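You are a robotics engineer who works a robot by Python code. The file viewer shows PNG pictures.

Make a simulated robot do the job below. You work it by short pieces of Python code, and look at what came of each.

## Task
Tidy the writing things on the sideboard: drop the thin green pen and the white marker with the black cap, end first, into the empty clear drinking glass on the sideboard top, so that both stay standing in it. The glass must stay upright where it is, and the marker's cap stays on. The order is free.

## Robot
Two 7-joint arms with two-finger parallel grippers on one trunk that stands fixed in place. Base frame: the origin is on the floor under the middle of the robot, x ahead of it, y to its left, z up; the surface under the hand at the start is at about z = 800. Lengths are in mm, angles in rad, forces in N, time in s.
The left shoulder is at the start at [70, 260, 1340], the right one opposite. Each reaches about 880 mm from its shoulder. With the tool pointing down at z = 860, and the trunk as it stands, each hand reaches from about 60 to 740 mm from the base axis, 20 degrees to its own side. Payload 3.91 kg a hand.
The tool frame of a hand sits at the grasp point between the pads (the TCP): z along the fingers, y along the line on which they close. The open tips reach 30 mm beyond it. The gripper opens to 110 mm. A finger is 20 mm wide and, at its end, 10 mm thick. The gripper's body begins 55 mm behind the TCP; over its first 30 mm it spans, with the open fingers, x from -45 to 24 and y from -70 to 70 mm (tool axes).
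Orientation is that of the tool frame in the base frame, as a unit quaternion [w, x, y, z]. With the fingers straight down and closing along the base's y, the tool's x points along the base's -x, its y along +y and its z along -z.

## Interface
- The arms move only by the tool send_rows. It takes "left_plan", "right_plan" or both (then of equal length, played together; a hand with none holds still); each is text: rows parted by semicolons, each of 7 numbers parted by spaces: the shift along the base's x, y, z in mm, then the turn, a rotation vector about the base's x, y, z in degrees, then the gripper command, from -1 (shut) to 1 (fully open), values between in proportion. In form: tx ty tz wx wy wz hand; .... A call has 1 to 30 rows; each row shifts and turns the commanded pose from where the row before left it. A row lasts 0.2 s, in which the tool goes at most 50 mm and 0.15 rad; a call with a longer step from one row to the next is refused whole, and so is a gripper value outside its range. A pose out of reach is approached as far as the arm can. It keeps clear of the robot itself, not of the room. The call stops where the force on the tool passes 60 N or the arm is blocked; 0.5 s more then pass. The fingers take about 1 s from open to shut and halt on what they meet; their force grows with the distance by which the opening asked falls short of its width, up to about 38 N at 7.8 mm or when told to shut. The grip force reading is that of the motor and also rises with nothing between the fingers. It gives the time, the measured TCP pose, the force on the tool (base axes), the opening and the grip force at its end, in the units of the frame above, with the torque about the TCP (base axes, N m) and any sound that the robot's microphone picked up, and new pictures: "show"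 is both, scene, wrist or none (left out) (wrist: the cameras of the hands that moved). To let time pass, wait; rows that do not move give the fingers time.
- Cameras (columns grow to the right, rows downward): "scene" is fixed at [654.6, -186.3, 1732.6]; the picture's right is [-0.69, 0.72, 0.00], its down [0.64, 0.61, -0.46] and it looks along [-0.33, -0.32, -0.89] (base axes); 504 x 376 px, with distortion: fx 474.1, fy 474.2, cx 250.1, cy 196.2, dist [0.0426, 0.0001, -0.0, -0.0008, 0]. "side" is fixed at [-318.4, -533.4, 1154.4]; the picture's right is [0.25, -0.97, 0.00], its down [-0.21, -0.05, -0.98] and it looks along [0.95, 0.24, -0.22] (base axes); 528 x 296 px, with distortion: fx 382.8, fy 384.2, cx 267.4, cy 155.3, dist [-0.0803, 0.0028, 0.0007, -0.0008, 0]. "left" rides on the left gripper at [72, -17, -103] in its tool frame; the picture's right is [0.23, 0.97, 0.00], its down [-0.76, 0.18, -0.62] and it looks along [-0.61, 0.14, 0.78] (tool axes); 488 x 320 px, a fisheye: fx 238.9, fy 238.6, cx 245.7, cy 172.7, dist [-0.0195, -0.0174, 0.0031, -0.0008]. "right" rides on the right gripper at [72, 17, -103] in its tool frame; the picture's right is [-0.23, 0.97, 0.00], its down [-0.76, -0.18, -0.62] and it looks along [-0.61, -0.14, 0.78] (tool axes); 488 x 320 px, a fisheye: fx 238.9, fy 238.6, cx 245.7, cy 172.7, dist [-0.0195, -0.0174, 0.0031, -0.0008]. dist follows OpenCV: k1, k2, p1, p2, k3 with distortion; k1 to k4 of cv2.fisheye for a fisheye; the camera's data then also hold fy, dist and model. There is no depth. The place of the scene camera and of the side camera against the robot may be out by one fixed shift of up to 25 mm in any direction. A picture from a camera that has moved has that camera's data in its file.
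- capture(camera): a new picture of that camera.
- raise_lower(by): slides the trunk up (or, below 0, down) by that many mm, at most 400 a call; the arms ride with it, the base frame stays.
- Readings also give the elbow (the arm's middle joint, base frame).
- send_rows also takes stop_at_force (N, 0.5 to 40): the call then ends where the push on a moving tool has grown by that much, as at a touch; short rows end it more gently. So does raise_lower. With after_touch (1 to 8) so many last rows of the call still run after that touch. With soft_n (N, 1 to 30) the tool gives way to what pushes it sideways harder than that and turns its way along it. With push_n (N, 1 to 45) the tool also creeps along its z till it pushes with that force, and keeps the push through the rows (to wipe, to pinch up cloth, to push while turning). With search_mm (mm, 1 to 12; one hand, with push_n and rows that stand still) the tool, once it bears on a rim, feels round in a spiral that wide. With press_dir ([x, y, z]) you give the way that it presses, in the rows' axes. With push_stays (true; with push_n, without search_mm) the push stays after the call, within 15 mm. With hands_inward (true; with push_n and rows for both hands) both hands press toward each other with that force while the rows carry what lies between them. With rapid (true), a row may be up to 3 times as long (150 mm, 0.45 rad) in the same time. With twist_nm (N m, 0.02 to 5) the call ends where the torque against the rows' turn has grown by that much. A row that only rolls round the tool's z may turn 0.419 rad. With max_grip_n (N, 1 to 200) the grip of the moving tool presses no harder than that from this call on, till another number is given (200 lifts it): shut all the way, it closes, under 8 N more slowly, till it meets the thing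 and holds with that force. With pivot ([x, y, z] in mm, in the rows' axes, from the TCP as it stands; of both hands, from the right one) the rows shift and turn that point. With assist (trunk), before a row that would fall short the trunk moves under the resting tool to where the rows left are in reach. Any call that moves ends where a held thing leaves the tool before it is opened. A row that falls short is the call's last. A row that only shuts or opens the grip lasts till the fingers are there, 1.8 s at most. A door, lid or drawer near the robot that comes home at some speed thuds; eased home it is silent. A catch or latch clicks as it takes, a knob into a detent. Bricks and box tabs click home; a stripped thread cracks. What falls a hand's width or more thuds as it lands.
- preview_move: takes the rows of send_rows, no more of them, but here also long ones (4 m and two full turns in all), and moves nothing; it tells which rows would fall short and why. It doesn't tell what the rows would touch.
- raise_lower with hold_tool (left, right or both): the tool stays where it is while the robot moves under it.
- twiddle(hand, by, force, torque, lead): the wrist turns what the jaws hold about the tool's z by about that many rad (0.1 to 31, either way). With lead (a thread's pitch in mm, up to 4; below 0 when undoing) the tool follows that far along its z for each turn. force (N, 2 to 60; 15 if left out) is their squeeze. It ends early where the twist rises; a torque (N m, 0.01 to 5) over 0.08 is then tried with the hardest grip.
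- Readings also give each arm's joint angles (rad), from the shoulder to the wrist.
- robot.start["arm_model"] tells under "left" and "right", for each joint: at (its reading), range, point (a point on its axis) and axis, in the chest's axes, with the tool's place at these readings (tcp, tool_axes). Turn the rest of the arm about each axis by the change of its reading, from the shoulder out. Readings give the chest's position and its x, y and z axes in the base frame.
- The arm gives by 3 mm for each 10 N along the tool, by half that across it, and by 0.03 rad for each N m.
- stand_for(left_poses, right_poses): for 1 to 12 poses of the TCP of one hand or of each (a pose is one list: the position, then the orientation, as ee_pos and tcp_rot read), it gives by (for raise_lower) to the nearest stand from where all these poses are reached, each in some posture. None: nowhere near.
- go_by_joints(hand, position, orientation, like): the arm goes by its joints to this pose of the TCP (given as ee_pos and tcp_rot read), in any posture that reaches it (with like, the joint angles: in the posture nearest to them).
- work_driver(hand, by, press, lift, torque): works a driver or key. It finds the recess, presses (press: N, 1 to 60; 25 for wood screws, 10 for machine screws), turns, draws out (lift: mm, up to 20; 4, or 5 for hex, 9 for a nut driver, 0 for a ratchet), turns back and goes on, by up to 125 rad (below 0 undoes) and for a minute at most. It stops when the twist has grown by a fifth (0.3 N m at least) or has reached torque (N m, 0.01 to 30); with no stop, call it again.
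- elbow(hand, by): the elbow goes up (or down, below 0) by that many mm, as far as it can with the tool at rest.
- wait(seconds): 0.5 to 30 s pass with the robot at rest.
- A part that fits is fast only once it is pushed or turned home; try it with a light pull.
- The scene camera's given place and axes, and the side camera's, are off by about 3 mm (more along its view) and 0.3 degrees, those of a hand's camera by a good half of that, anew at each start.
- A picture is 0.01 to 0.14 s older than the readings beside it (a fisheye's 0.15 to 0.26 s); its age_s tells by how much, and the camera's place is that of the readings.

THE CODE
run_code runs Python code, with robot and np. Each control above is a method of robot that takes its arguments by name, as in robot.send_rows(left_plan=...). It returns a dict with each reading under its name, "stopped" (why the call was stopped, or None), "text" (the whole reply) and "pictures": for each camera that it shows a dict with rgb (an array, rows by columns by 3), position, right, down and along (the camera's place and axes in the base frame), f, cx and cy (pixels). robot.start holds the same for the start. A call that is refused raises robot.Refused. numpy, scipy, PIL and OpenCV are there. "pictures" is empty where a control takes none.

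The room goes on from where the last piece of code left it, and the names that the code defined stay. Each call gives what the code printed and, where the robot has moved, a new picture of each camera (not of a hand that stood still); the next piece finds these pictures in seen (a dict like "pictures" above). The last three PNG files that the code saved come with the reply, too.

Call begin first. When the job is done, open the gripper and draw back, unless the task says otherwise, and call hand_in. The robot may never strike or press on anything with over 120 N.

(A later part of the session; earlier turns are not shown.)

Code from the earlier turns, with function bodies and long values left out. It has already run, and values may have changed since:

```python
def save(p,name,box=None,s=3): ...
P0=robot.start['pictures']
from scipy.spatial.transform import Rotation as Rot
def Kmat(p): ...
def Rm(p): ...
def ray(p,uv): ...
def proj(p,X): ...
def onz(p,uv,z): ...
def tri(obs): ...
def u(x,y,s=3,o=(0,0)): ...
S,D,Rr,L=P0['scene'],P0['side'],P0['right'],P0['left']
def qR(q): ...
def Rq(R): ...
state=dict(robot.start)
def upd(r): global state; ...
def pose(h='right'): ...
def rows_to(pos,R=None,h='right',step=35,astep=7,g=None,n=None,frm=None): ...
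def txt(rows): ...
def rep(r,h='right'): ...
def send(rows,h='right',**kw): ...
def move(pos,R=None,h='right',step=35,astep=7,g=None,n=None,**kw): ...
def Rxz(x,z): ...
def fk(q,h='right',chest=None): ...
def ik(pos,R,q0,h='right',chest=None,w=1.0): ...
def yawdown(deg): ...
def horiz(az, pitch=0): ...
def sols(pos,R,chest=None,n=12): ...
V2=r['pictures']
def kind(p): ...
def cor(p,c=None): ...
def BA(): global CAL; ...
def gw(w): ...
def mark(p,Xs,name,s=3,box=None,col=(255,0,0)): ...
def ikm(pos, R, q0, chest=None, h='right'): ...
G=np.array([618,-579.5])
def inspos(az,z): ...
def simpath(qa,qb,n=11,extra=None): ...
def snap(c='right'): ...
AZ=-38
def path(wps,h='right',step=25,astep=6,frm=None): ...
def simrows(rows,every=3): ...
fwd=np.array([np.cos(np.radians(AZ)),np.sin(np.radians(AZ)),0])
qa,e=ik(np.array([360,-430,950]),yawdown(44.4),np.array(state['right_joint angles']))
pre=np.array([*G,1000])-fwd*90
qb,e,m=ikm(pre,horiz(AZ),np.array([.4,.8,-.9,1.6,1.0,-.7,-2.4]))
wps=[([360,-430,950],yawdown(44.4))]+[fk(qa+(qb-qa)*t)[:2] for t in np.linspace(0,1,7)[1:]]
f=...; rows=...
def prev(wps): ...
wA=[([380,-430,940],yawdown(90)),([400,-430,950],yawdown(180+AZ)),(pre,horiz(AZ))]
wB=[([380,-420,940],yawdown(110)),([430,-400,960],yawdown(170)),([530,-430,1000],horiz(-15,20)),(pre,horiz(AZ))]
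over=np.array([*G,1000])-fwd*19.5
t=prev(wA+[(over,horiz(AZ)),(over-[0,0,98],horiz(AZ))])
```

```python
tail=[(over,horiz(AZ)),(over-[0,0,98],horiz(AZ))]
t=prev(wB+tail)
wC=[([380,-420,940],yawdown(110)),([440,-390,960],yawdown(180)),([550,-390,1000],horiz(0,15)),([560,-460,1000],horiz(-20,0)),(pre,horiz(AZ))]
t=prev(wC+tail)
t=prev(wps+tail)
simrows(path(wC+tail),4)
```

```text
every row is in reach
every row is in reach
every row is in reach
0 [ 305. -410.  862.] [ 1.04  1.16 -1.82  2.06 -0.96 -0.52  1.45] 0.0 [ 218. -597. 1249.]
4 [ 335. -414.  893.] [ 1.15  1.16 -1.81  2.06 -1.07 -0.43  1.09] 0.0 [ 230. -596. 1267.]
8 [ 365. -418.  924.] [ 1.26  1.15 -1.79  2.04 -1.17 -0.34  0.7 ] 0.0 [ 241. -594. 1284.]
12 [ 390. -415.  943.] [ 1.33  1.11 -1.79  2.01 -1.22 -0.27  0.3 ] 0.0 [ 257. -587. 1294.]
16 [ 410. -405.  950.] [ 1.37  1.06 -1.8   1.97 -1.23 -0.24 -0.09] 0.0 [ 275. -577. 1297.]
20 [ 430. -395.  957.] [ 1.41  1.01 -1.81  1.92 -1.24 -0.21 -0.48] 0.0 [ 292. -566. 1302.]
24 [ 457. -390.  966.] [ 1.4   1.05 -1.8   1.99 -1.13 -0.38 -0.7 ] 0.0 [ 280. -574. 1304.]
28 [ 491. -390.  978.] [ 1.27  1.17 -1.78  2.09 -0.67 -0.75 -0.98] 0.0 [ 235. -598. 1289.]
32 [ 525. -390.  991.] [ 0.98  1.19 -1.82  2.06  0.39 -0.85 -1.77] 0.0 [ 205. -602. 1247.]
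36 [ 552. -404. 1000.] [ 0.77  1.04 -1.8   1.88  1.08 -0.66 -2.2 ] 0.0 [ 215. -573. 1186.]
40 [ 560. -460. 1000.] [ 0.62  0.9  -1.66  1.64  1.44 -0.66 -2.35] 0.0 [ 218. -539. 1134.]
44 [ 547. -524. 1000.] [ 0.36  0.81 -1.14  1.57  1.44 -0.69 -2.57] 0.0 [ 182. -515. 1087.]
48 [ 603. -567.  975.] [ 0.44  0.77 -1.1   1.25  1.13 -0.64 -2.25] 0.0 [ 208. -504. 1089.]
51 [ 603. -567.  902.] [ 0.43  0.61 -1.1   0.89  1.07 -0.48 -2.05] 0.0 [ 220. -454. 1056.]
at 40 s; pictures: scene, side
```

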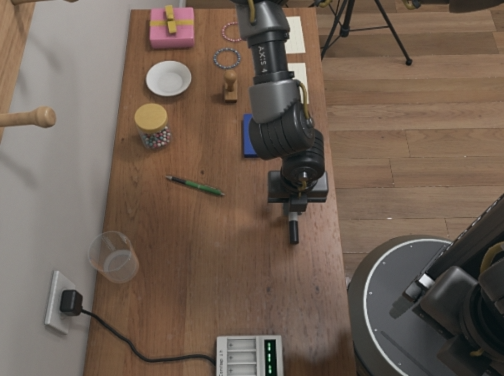

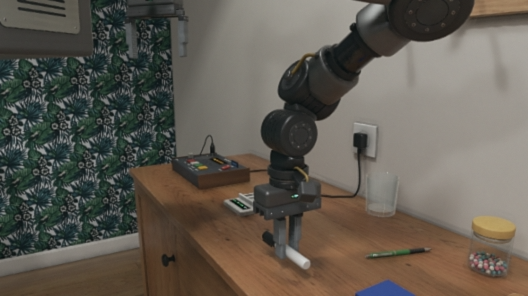

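```python
r=send(path([([320,-412,900],yawdown(50))]+wC[:2]),show='none')
r=send(path(wC[2:3],astep=4.5),show='none')
```

```text
stop None t 45.7 pos [441.0, -392.3, 958.5] q [0.003, 1.0, -0.001, -0.001] F [0.2, 0.3, -1.3] w 16.2 gf 38.1 
   j [1.391, 0.993, -1.754, 1.894, -1.286, -0.199, -0.686] elb [296.3, -560.4, 1295.9] chest [-0.1, 0.4, 1344.2]
stop None t 49.6 pos [548.3, -387.6, 1000.1] q [0.001, 0.793, 0.0, 0.609] F [-0.1, 0.8, 0.3] w 16.2 gf 38.3 
   j [0.792, 1.089, -1.77, 1.948, 0.944, -0.663, -2.159] elb [208.7, -580.3, 1193.8] chest [-0.8, -0.4, 1340.3]
at 50 s; pictures: scene, right, side
```

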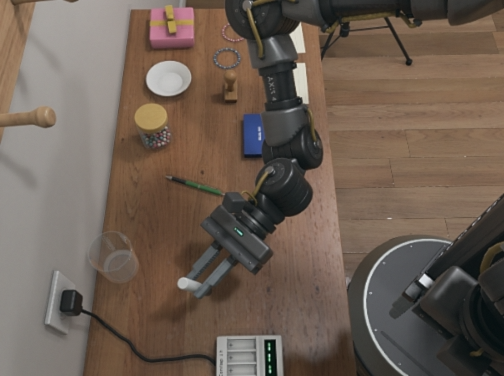

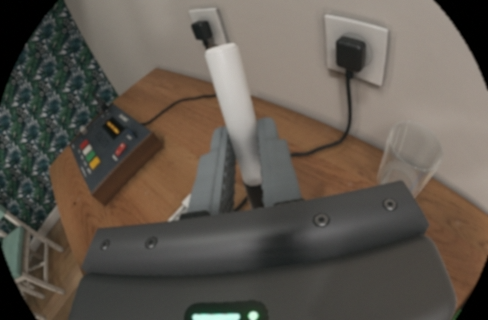

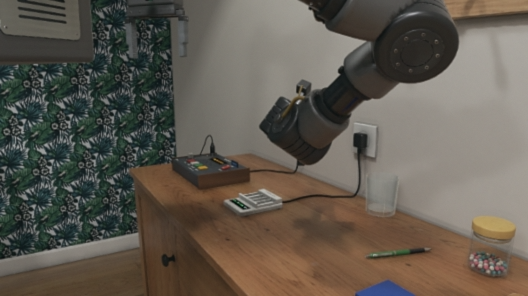

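```python
V5=dict(seen)
t=prev(wC[3:]+tail)
r=send(path(wC[3:],astep=4,step=18),show='none')
r=upd(robot.wait(seconds=.5)); rep(r)
w=snap(); sd=snap('side'); sc=snap('scene')
def circ(c,r,z,n=24): return [[c[0]+r*np.cos(a),c[1]+r*np.sin(a),z] for a in np.linspace(0,2*np.pi,n,endpoint=False)]
p,R=pose()
Xs=circ(G,37,889)+circ(G,31,801)+[p+R.apply([60.5,0,19.5]),p+R.apply([-72,0,19.5])]
mark(w,Xs,'a.png');mark(sd,Xs,'b.png',6,(280,80,480,240));mark(sc,Xs,'c.png',7,(60,170,220,320))
V6=(w,sd,sc)
```

```text
every row is in reach
stop None t 52.4 pos [546.7, -524.7, 999.6] q [0.227, 0.67, -0.226, 0.669] F [0.4, 0.0, -0.2] w 16.2 gf 37.8 
   j [0.318, 0.806, -1.052, 1.6, 1.384, -0.663, -2.588] elb [174.0, -515.3, 1079.2] chest [-1.1, 0.2, 1339.9]
stop None t 52.9 pos [546.8, -524.3, 999.5] q [0.227, 0.671, -0.227, 0.669] F [-0.7, -0.6, -0.4] w 16.2 gf 37.7 
   j [0.319, 0.806, -1.054, 1.602, 1.386, -0.663, -2.588] elb [174.0, -515.3, 1079.2] chest [-1.2, 0.1, 1339.8]
at 53 s; pictures: scene, right, side, a.png, b.png, c.png
```

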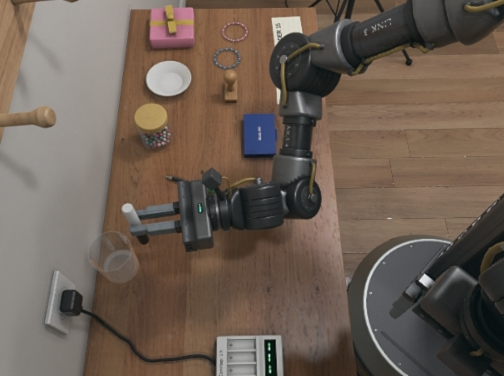

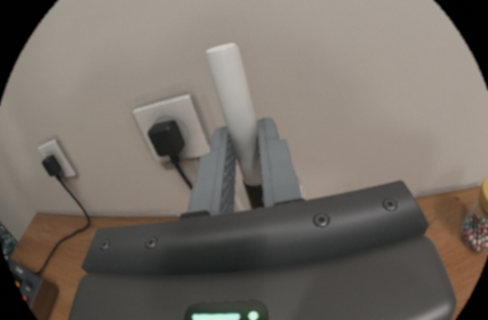

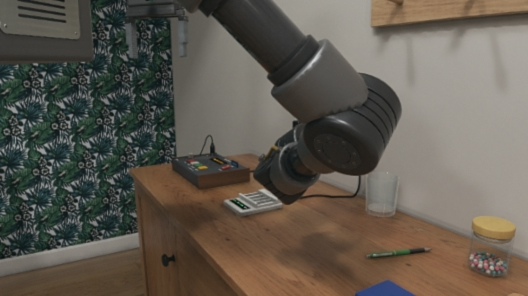

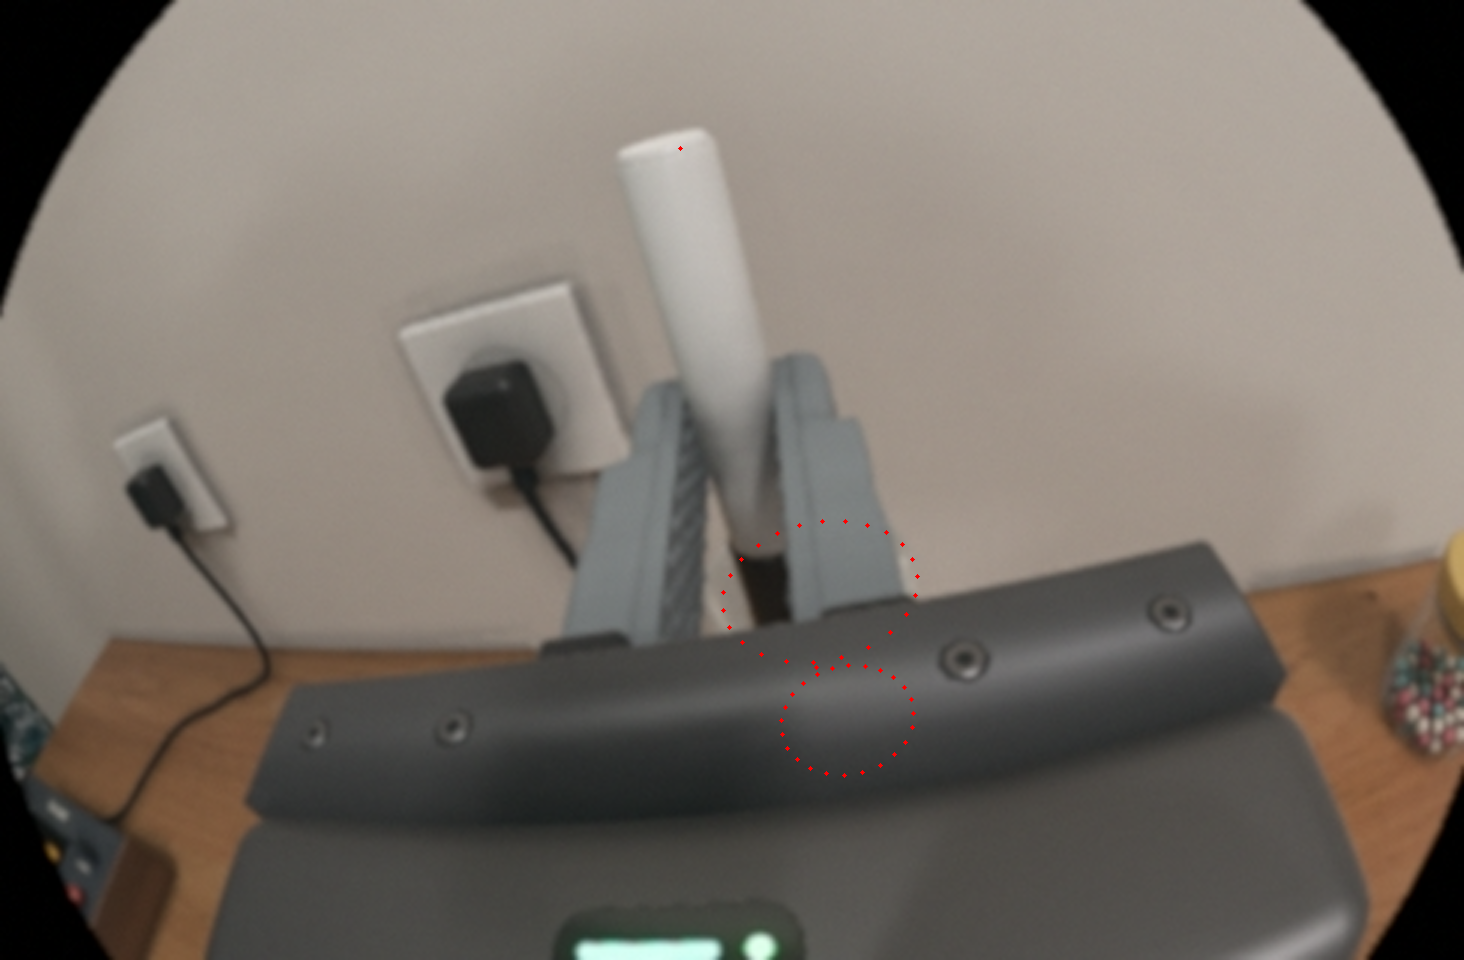

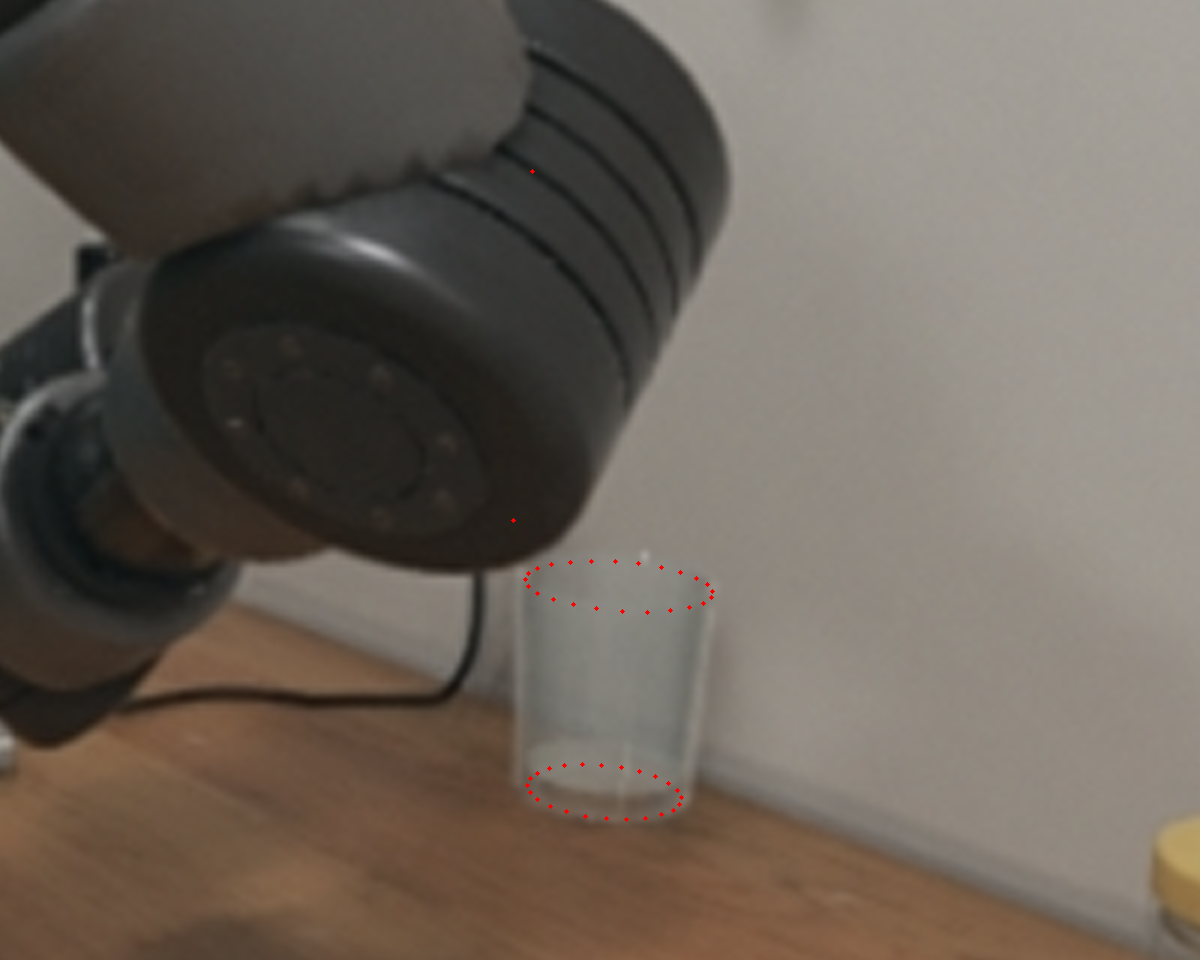

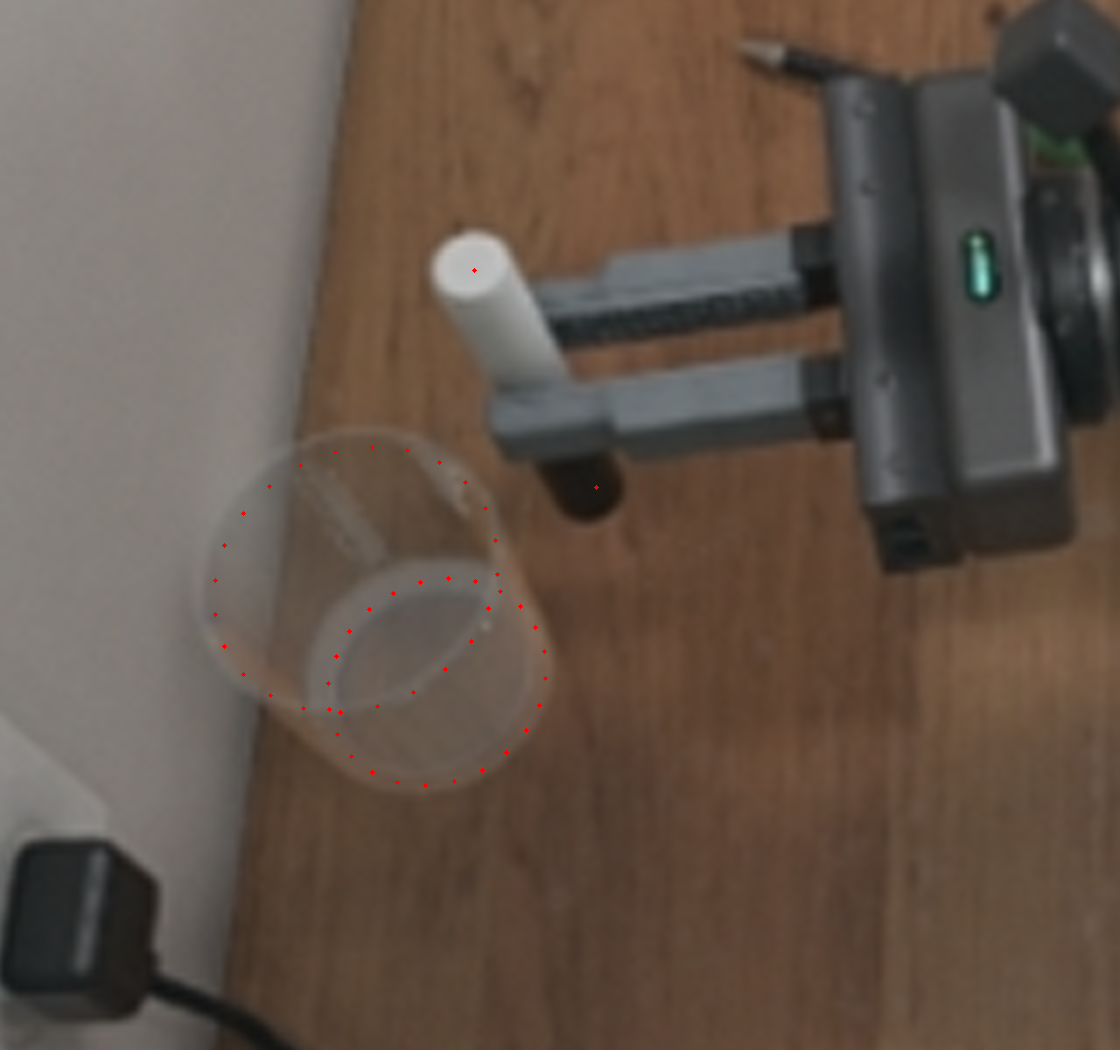

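```python
w,sd,sc=V6
rim_s=[u(x,y,7,(60,170)) for x,y in [(365,428),(290,447),(225,505),(197,580),(215,650),(260,695),(330,712),(400,700),(465,650),(497,570),(490,510),(440,448)]]
rim_d=[u(x,y,6,(280,80)) for x,y in [(645,557),(716,588),(517,574)]]
def f(x):
    res=[]
    C=np.array(circ(x[:2],x[3],x[2],720))
    for p_,uvs in ((sc,rim_s),(sd,rim_d)):
        P=proj(cor(p_),C)
        res+=[np.min(np.linalg.norm(P-uv,axis=1)) for uv in uvs]
    return np.array(res)
from scipy.optimize import minimize
s=minimize(lambda x:(f(x)**2).sum(),[618,-580,892,39],method='Nelder-Mead'); print(s.x,f(s.x))
GL=s.x
for uv in [(392,30),(252,1120),(300,740)]:
    X=onz(cor(S),u(*uv),801); print(X,(X[0]-X[1])/2**.5)
print('glass',(GL[0]-GL[1])/2**.5)
X,e=tri([(cor(w),u(568,283)),(cor(V5['right']),np.array([391,28.])),(cor(D),u(1131,375))]); print('plate',X,e,(X[0]-X[1])/2**.5)
Xs=circ(GL[:2],GL[3],GL[2])+circ(GL[:2],35,801)
mark(V5['right'],Xs,'a.png',7,(340,100,480,220));mark(V2['right'],Xs,'b.png',7,(20,160,140,270));mark(P0['right'],Xs,'c.png',9,(210,120,300,210))
```

```text
[ 617.87 -580.32  893.13   39.4 ] [0.34 0.45 0.22 0.21 0.28 0.18 0.2  0.31 0.17 0.45 0.53 0.06 0.63 0.53
 0.86]
[  144.39 -1121.07   801.  ] 894.8111221637773
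[ 792.88 -472.29  801.  ] 894.6103663264064
[ 621.8  -646.69  801.  ] 896.9564149125155
glass 847.2539417538125
plate [ 700.38 -560.85 1007.02] [array([ 1.4, -1. ]), array([-1.5,  2.1]), array([ 0.1, -1. ])] 891.8241275594552
at 53 s; pictures: a.png, b.png, c.png
```

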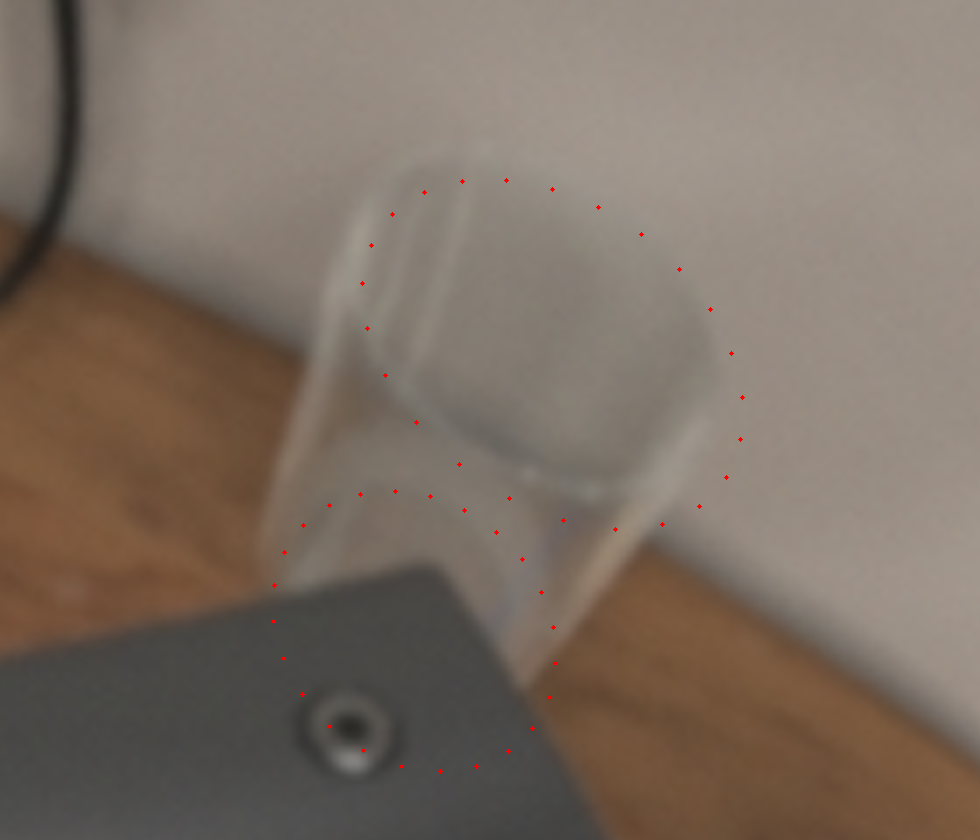

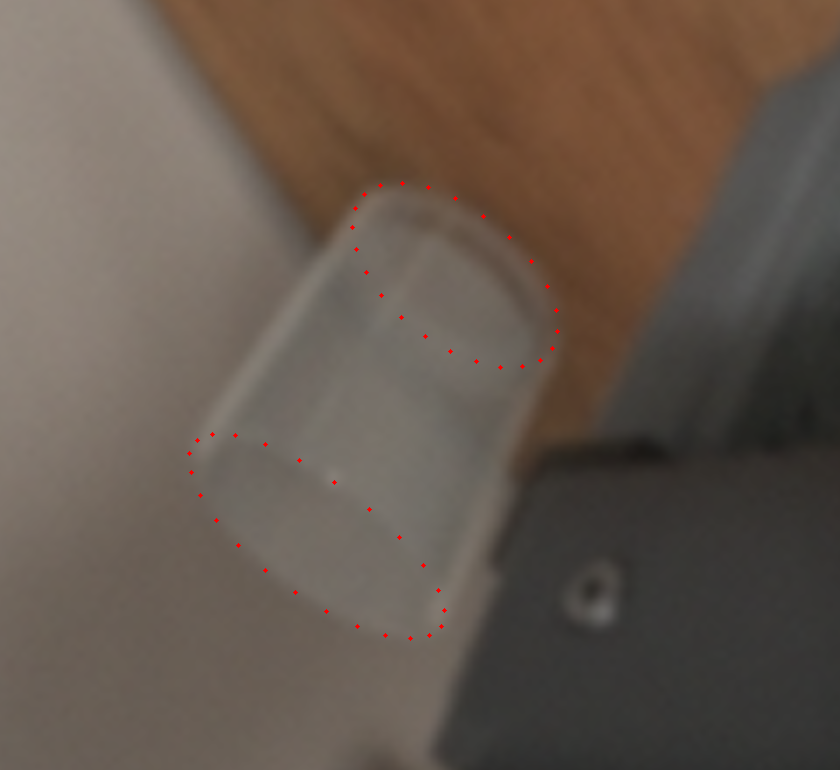

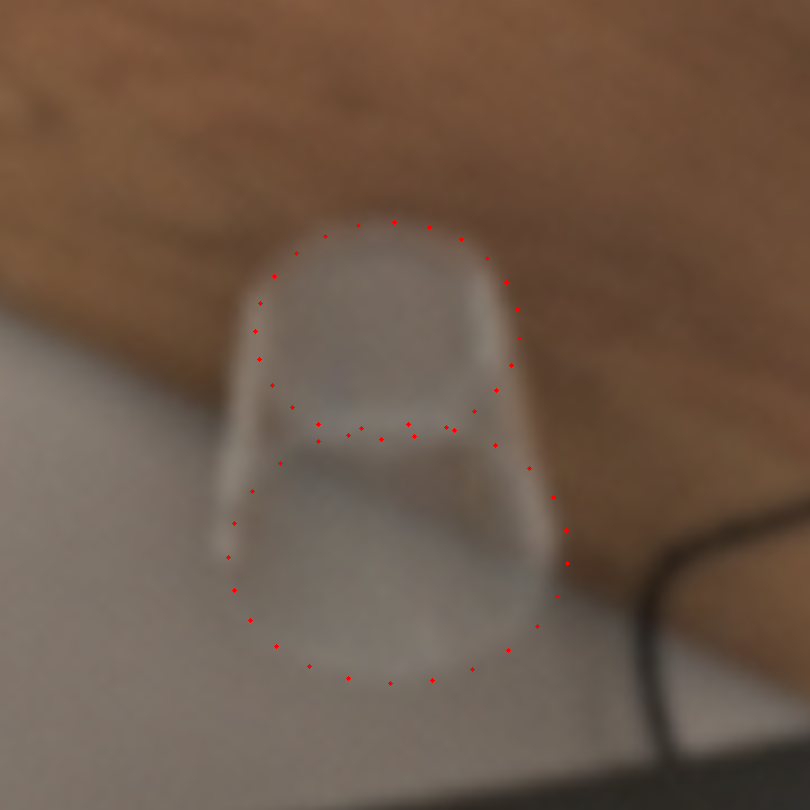

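```python
G=np.array([618.,-580.]); lat=np.cross(fwd,[0,0,1.])  # tool +y when level
def rolled(deg,pitch=0): return horiz(AZ,pitch)*Rot.from_euler('z',deg,degrees=True)  # + : top toward lat
def tcp_for(X,R,loc): return np.array(X,float)-R.apply(loc)
G3=np.array([*G,0.])
q=np.array(state['right_joint angles'])
for ro in (12,-12):
    R=rolled(ro); print(ro,R.apply([1,0,0])@lat,ik(tcp_for(G3+[0,0,990],R,[0,0,19.5]),R,q)[0])
RO=12; Rins=rolled(RO)
hov=tcp_for(G3+[0,0,985]+lat*6,Rins,[0,0,19.5])
fin=tcp_for(G3+[0,0,914]-lat*2,Rins,[0,0,19.5])
t=prev([(hov,Rins),(fin,Rins)])
if 'every row' in t:
    r=move(hov,Rins,step=12,show='none'); r=upd(robot.wait(seconds=.5)); rep(r)
    w=snap(); sd=snap('side'); sc=snap('scene'); p,R=pose()
    Xs=circ(G,39.4,893)+circ(G,35,801)+[p+R.apply([60.5,0,19.5]),p+R.apply([-72,0,19.5])]
    mark(w,Xs,'a.png');mark(sd,Xs,'b.png',6,(280,80,480,240));mark(sc,Xs,'c.png',7,(60,170,220,320))
```

```text
12 0.2079116908177593 [ 0.39  0.77 -0.94  1.34  1.09 -0.61 -2.14]
-12 -0.2079116908177593 [ 0.43  0.8  -1.04  1.33  1.12 -0.65 -2.52]
every row is in reach
stop None t 54.7 pos [599.5, -573.3, 985.9] q [0.158, 0.639, -0.298, 0.691] F [0.0, -0.3, -0.1] w 16.2 gf 37.6 
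   j [0.358, 0.764, -0.899, 1.339, 1.079, -0.578, -2.147] elb [187.7, -504.7, 1076.6] chest [-1.0, -0.0, 1339.9]
stop None t 55.2 pos [599.5, -573.7, 985.5] q [0.158, 0.639, -0.298, 0.691] F [-0.2, -1.0, 0.2] w 16.2 gf 37.8 
   j [0.358, 0.764, -0.899, 1.337, 1.077, -0.576, -2.145] elb [189.1, -505.8, 1074.2] chest [-1.0, 0.1, 1339.9]
at 55 s; pictures: scene, right, side, a.png, b.png, c.png
```

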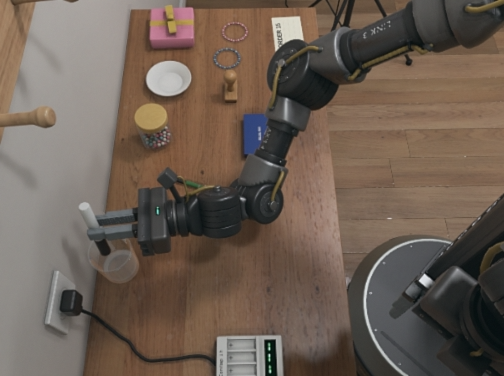

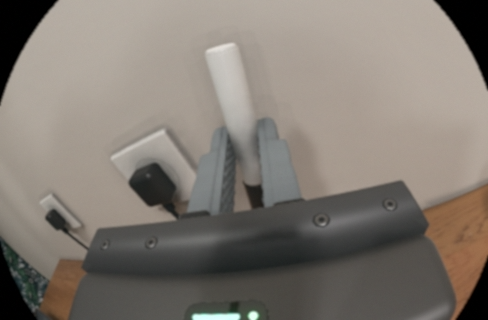

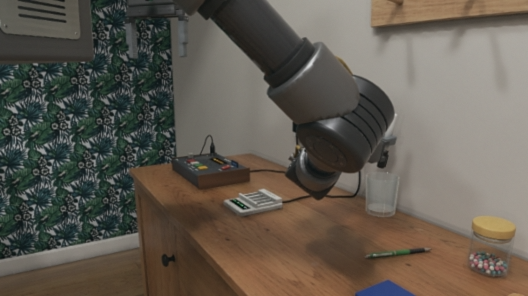

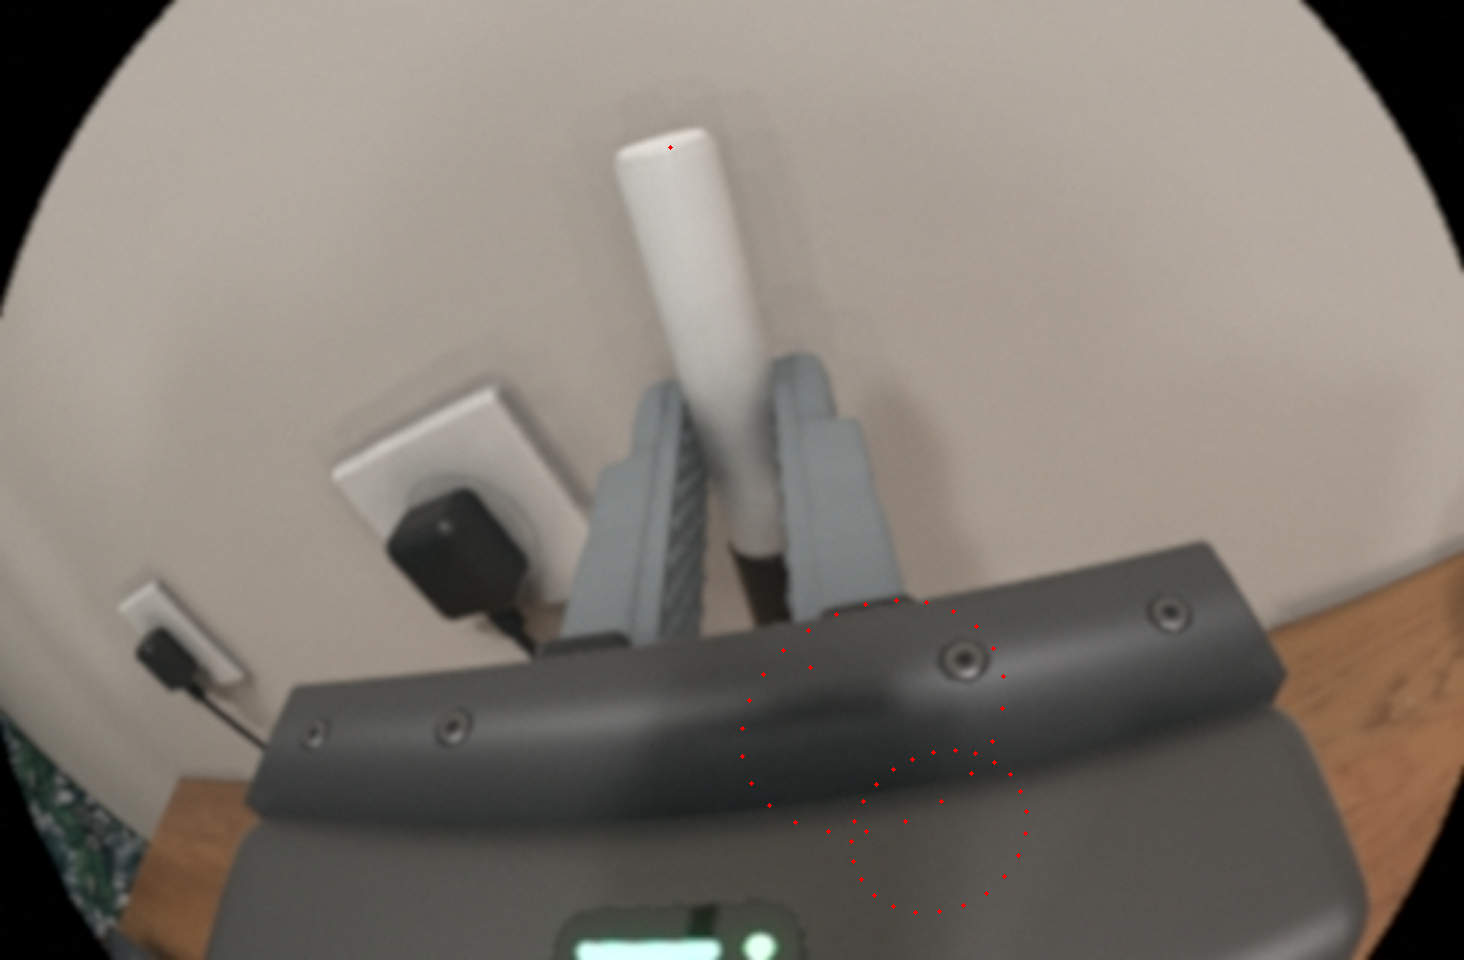

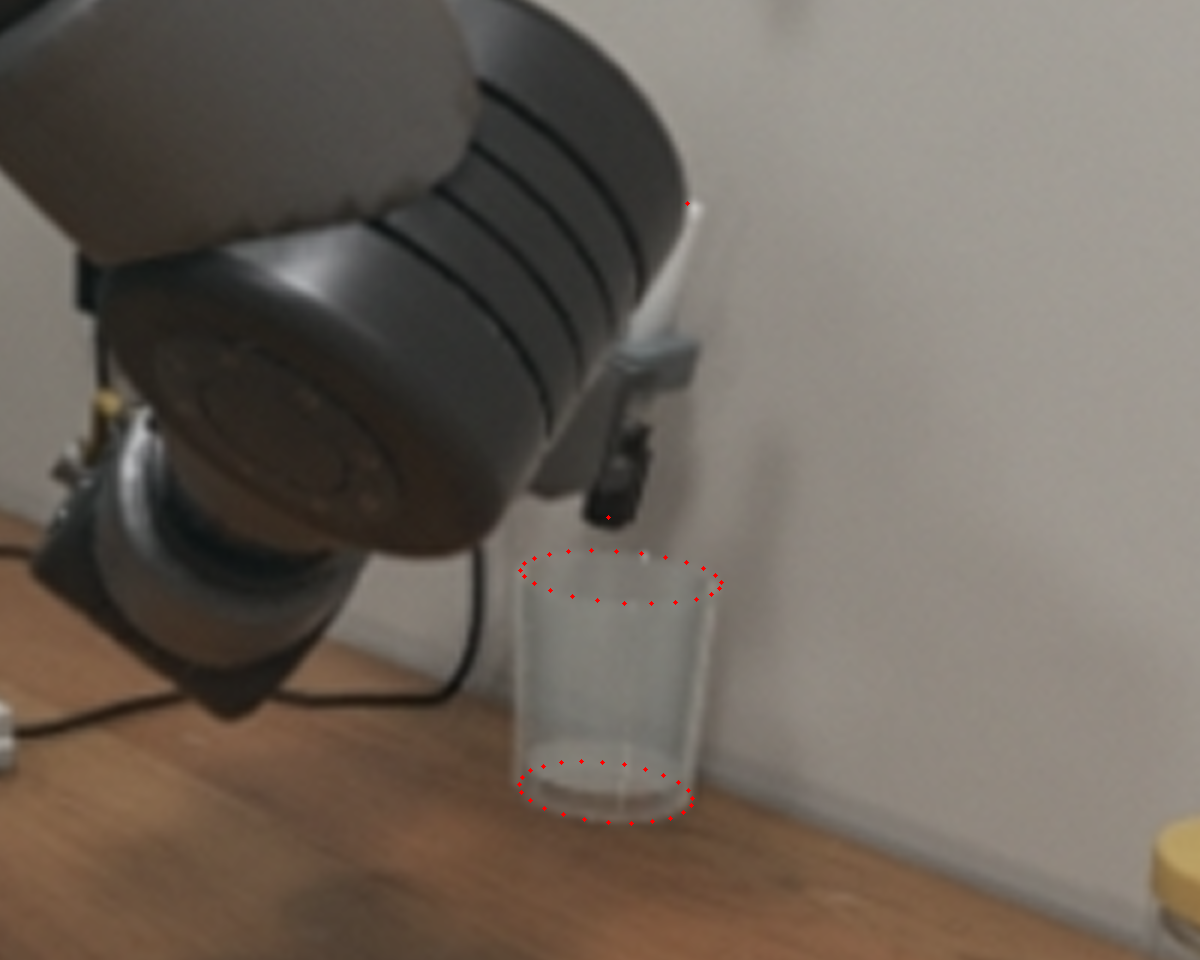

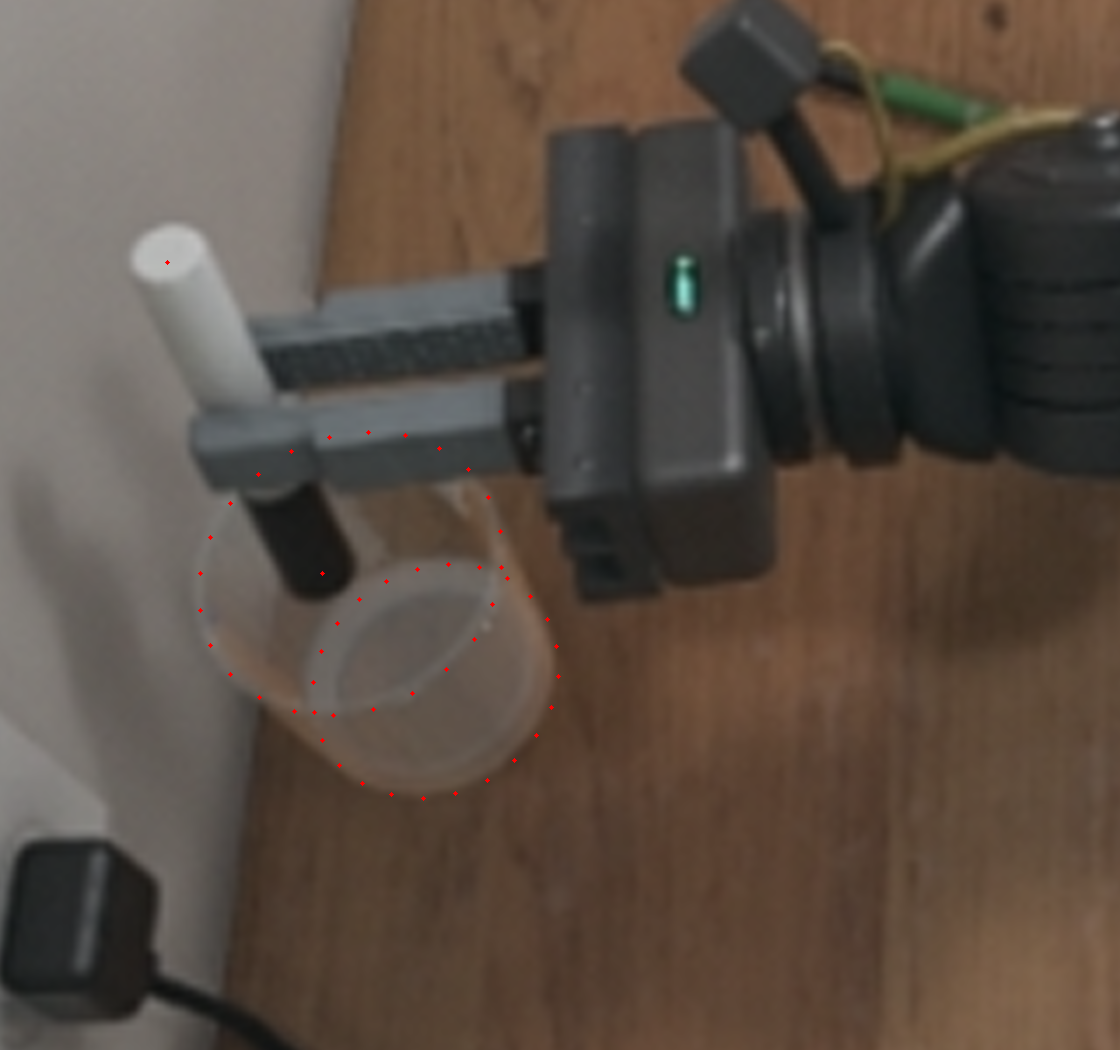

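```python
fin=tcp_for(G3+[0,0,914]+lat*0,Rins,[0,0,19.5])
r=move(fin,Rins,step=5,stop_at_force=3,show='none'); r=upd(robot.wait(seconds=.5)); rep(r)
def look(Xs=None):
    global w,sd,sc
    w=snap(); sd=snap('side'); sc=snap('scene')
    Xs=circ(G,39.4,893,12)+circ(G,35,801,12)+(Xs or [])
    mark(w,Xs,'a.png',2);mark(sd,Xs,'b.png',8,(330,130,450,235));mark(sc,Xs,'c.png',8,(70,195,180,305))
p,R=pose(); look([p+R.apply([60.5,0,19.5]),p+R.apply([-72,0,19.5])])
```

```text
stop None t 58.8 pos [602.1, -566.8, 915.4] q [0.161, 0.64, -0.304, 0.687] F [-0.3, -0.3, -0.7] w 16.2 gf 37.7 
   j [0.367, 0.613, -0.904, 1.031, 1.045, -0.428, -2.009] elb [205.0, -458.0, 1044.9] chest [-1.0, 0.1, 1339.9]
stop None t 59.3 pos [602.2, -567.1, 915.3] q [0.161, 0.64, -0.304, 0.687] F [0.7, -0.2, -0.6] w 16.2 gf 38.1 
   j [0.367, 0.613, -0.902, 1.03, 1.044, -0.426, -2.007] elb [205.0, -458.0, 1044.9] chest [-1.0, 0.2, 1339.9]
at 59 s; pictures: scene, right, side, a.png, b.png, c.png
```

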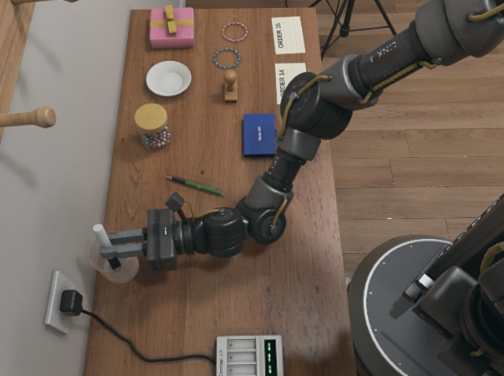

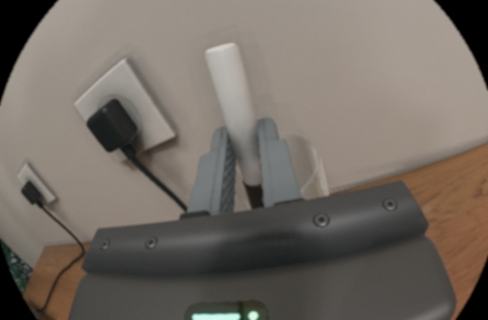

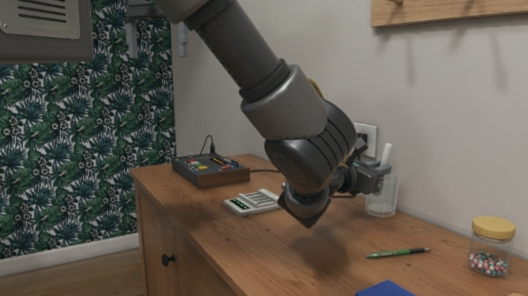

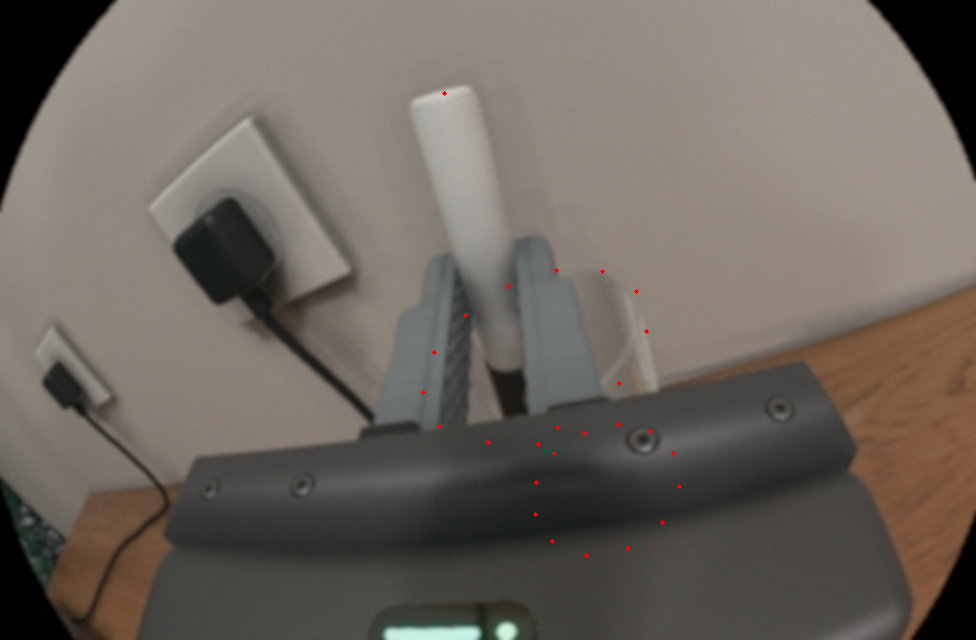

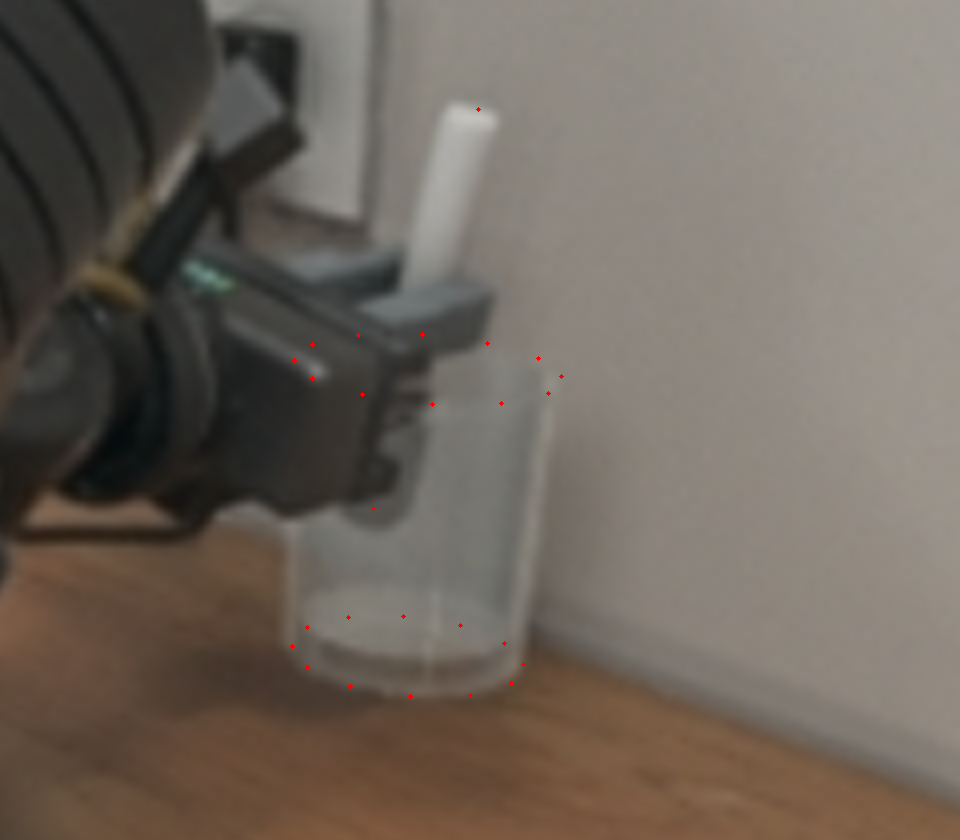

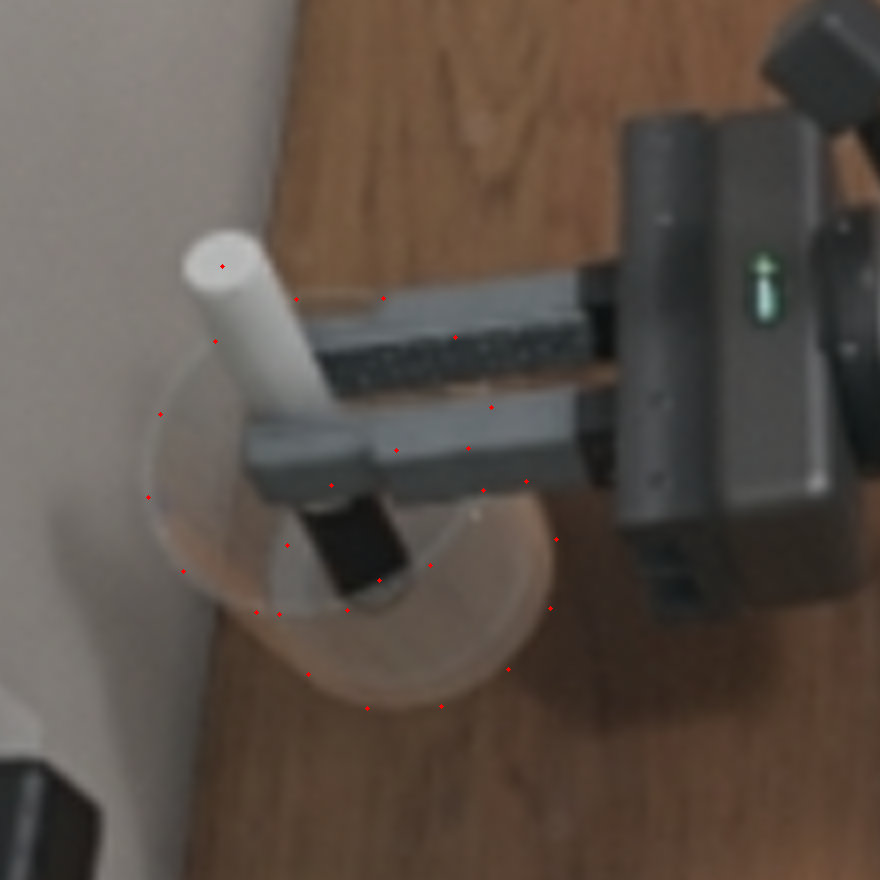

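```python
r=send([[0,0,-1,0,0,0,-1]]*2,stop_at_force=3,show='none')
r=send([[0,0,0,0,0,0,gw(21)]]*4,show='none')
r=upd(robot.wait(seconds=1)); rep(r); print(r['text'][-200:])
look()
```

```text
stop None t 60.2 pos [601.7, -567.7, 912.9] q [0.161, 0.64, -0.304, 0.687] F [0.0, 0.2, -1.7] w 16.2 gf 38.1 
   j [0.367, 0.607, -0.902, 1.018, 1.044, -0.421, -2.002] elb [204.1, -453.7, 1044.0] chest [-1.2, 0.1, 1339.9]
stop None t 61.6 pos [602.9, -566.8, 912.9] q [0.161, 0.64, -0.304, 0.687] F [-0.5, 0.8, -0.6] w 20.9 gf 0.0 
   j [0.368, 0.606, -0.902, 1.012, 1.042, -0.419, -2.0] elb [204.8, -450.4, 1045.4] chest [-1.1, 0.2, 1339.9]
stop None t 62.6 pos [602.8, -566.9, 912.9] q [0.161, 0.64, -0.304, 0.687] F [-0.1, -0.9, 0.1] w 20.9 gf 0.2 
   j [0.368, 0.606, -0.902, 1.012, 1.042, -0.419, -2.0] elb [204.8, -450.4, 1045.4] chest [-1.1, 0.2, 1339.9]
2.0]
right_elbow: [204.8, -450.4, 1045.4]
trunk travel left (down, up): [-850.0, 90.0]
chest position: [-1.1, 0.2, 1339.9]
chest axes: [[1.0, 0.0, -0.0002], [0.0, 1.0, 0.0002], [0.0002, -0.0002, 1.0]]
at 63 s; pictures: scene, right, side, a.png, b.png, c.png
```

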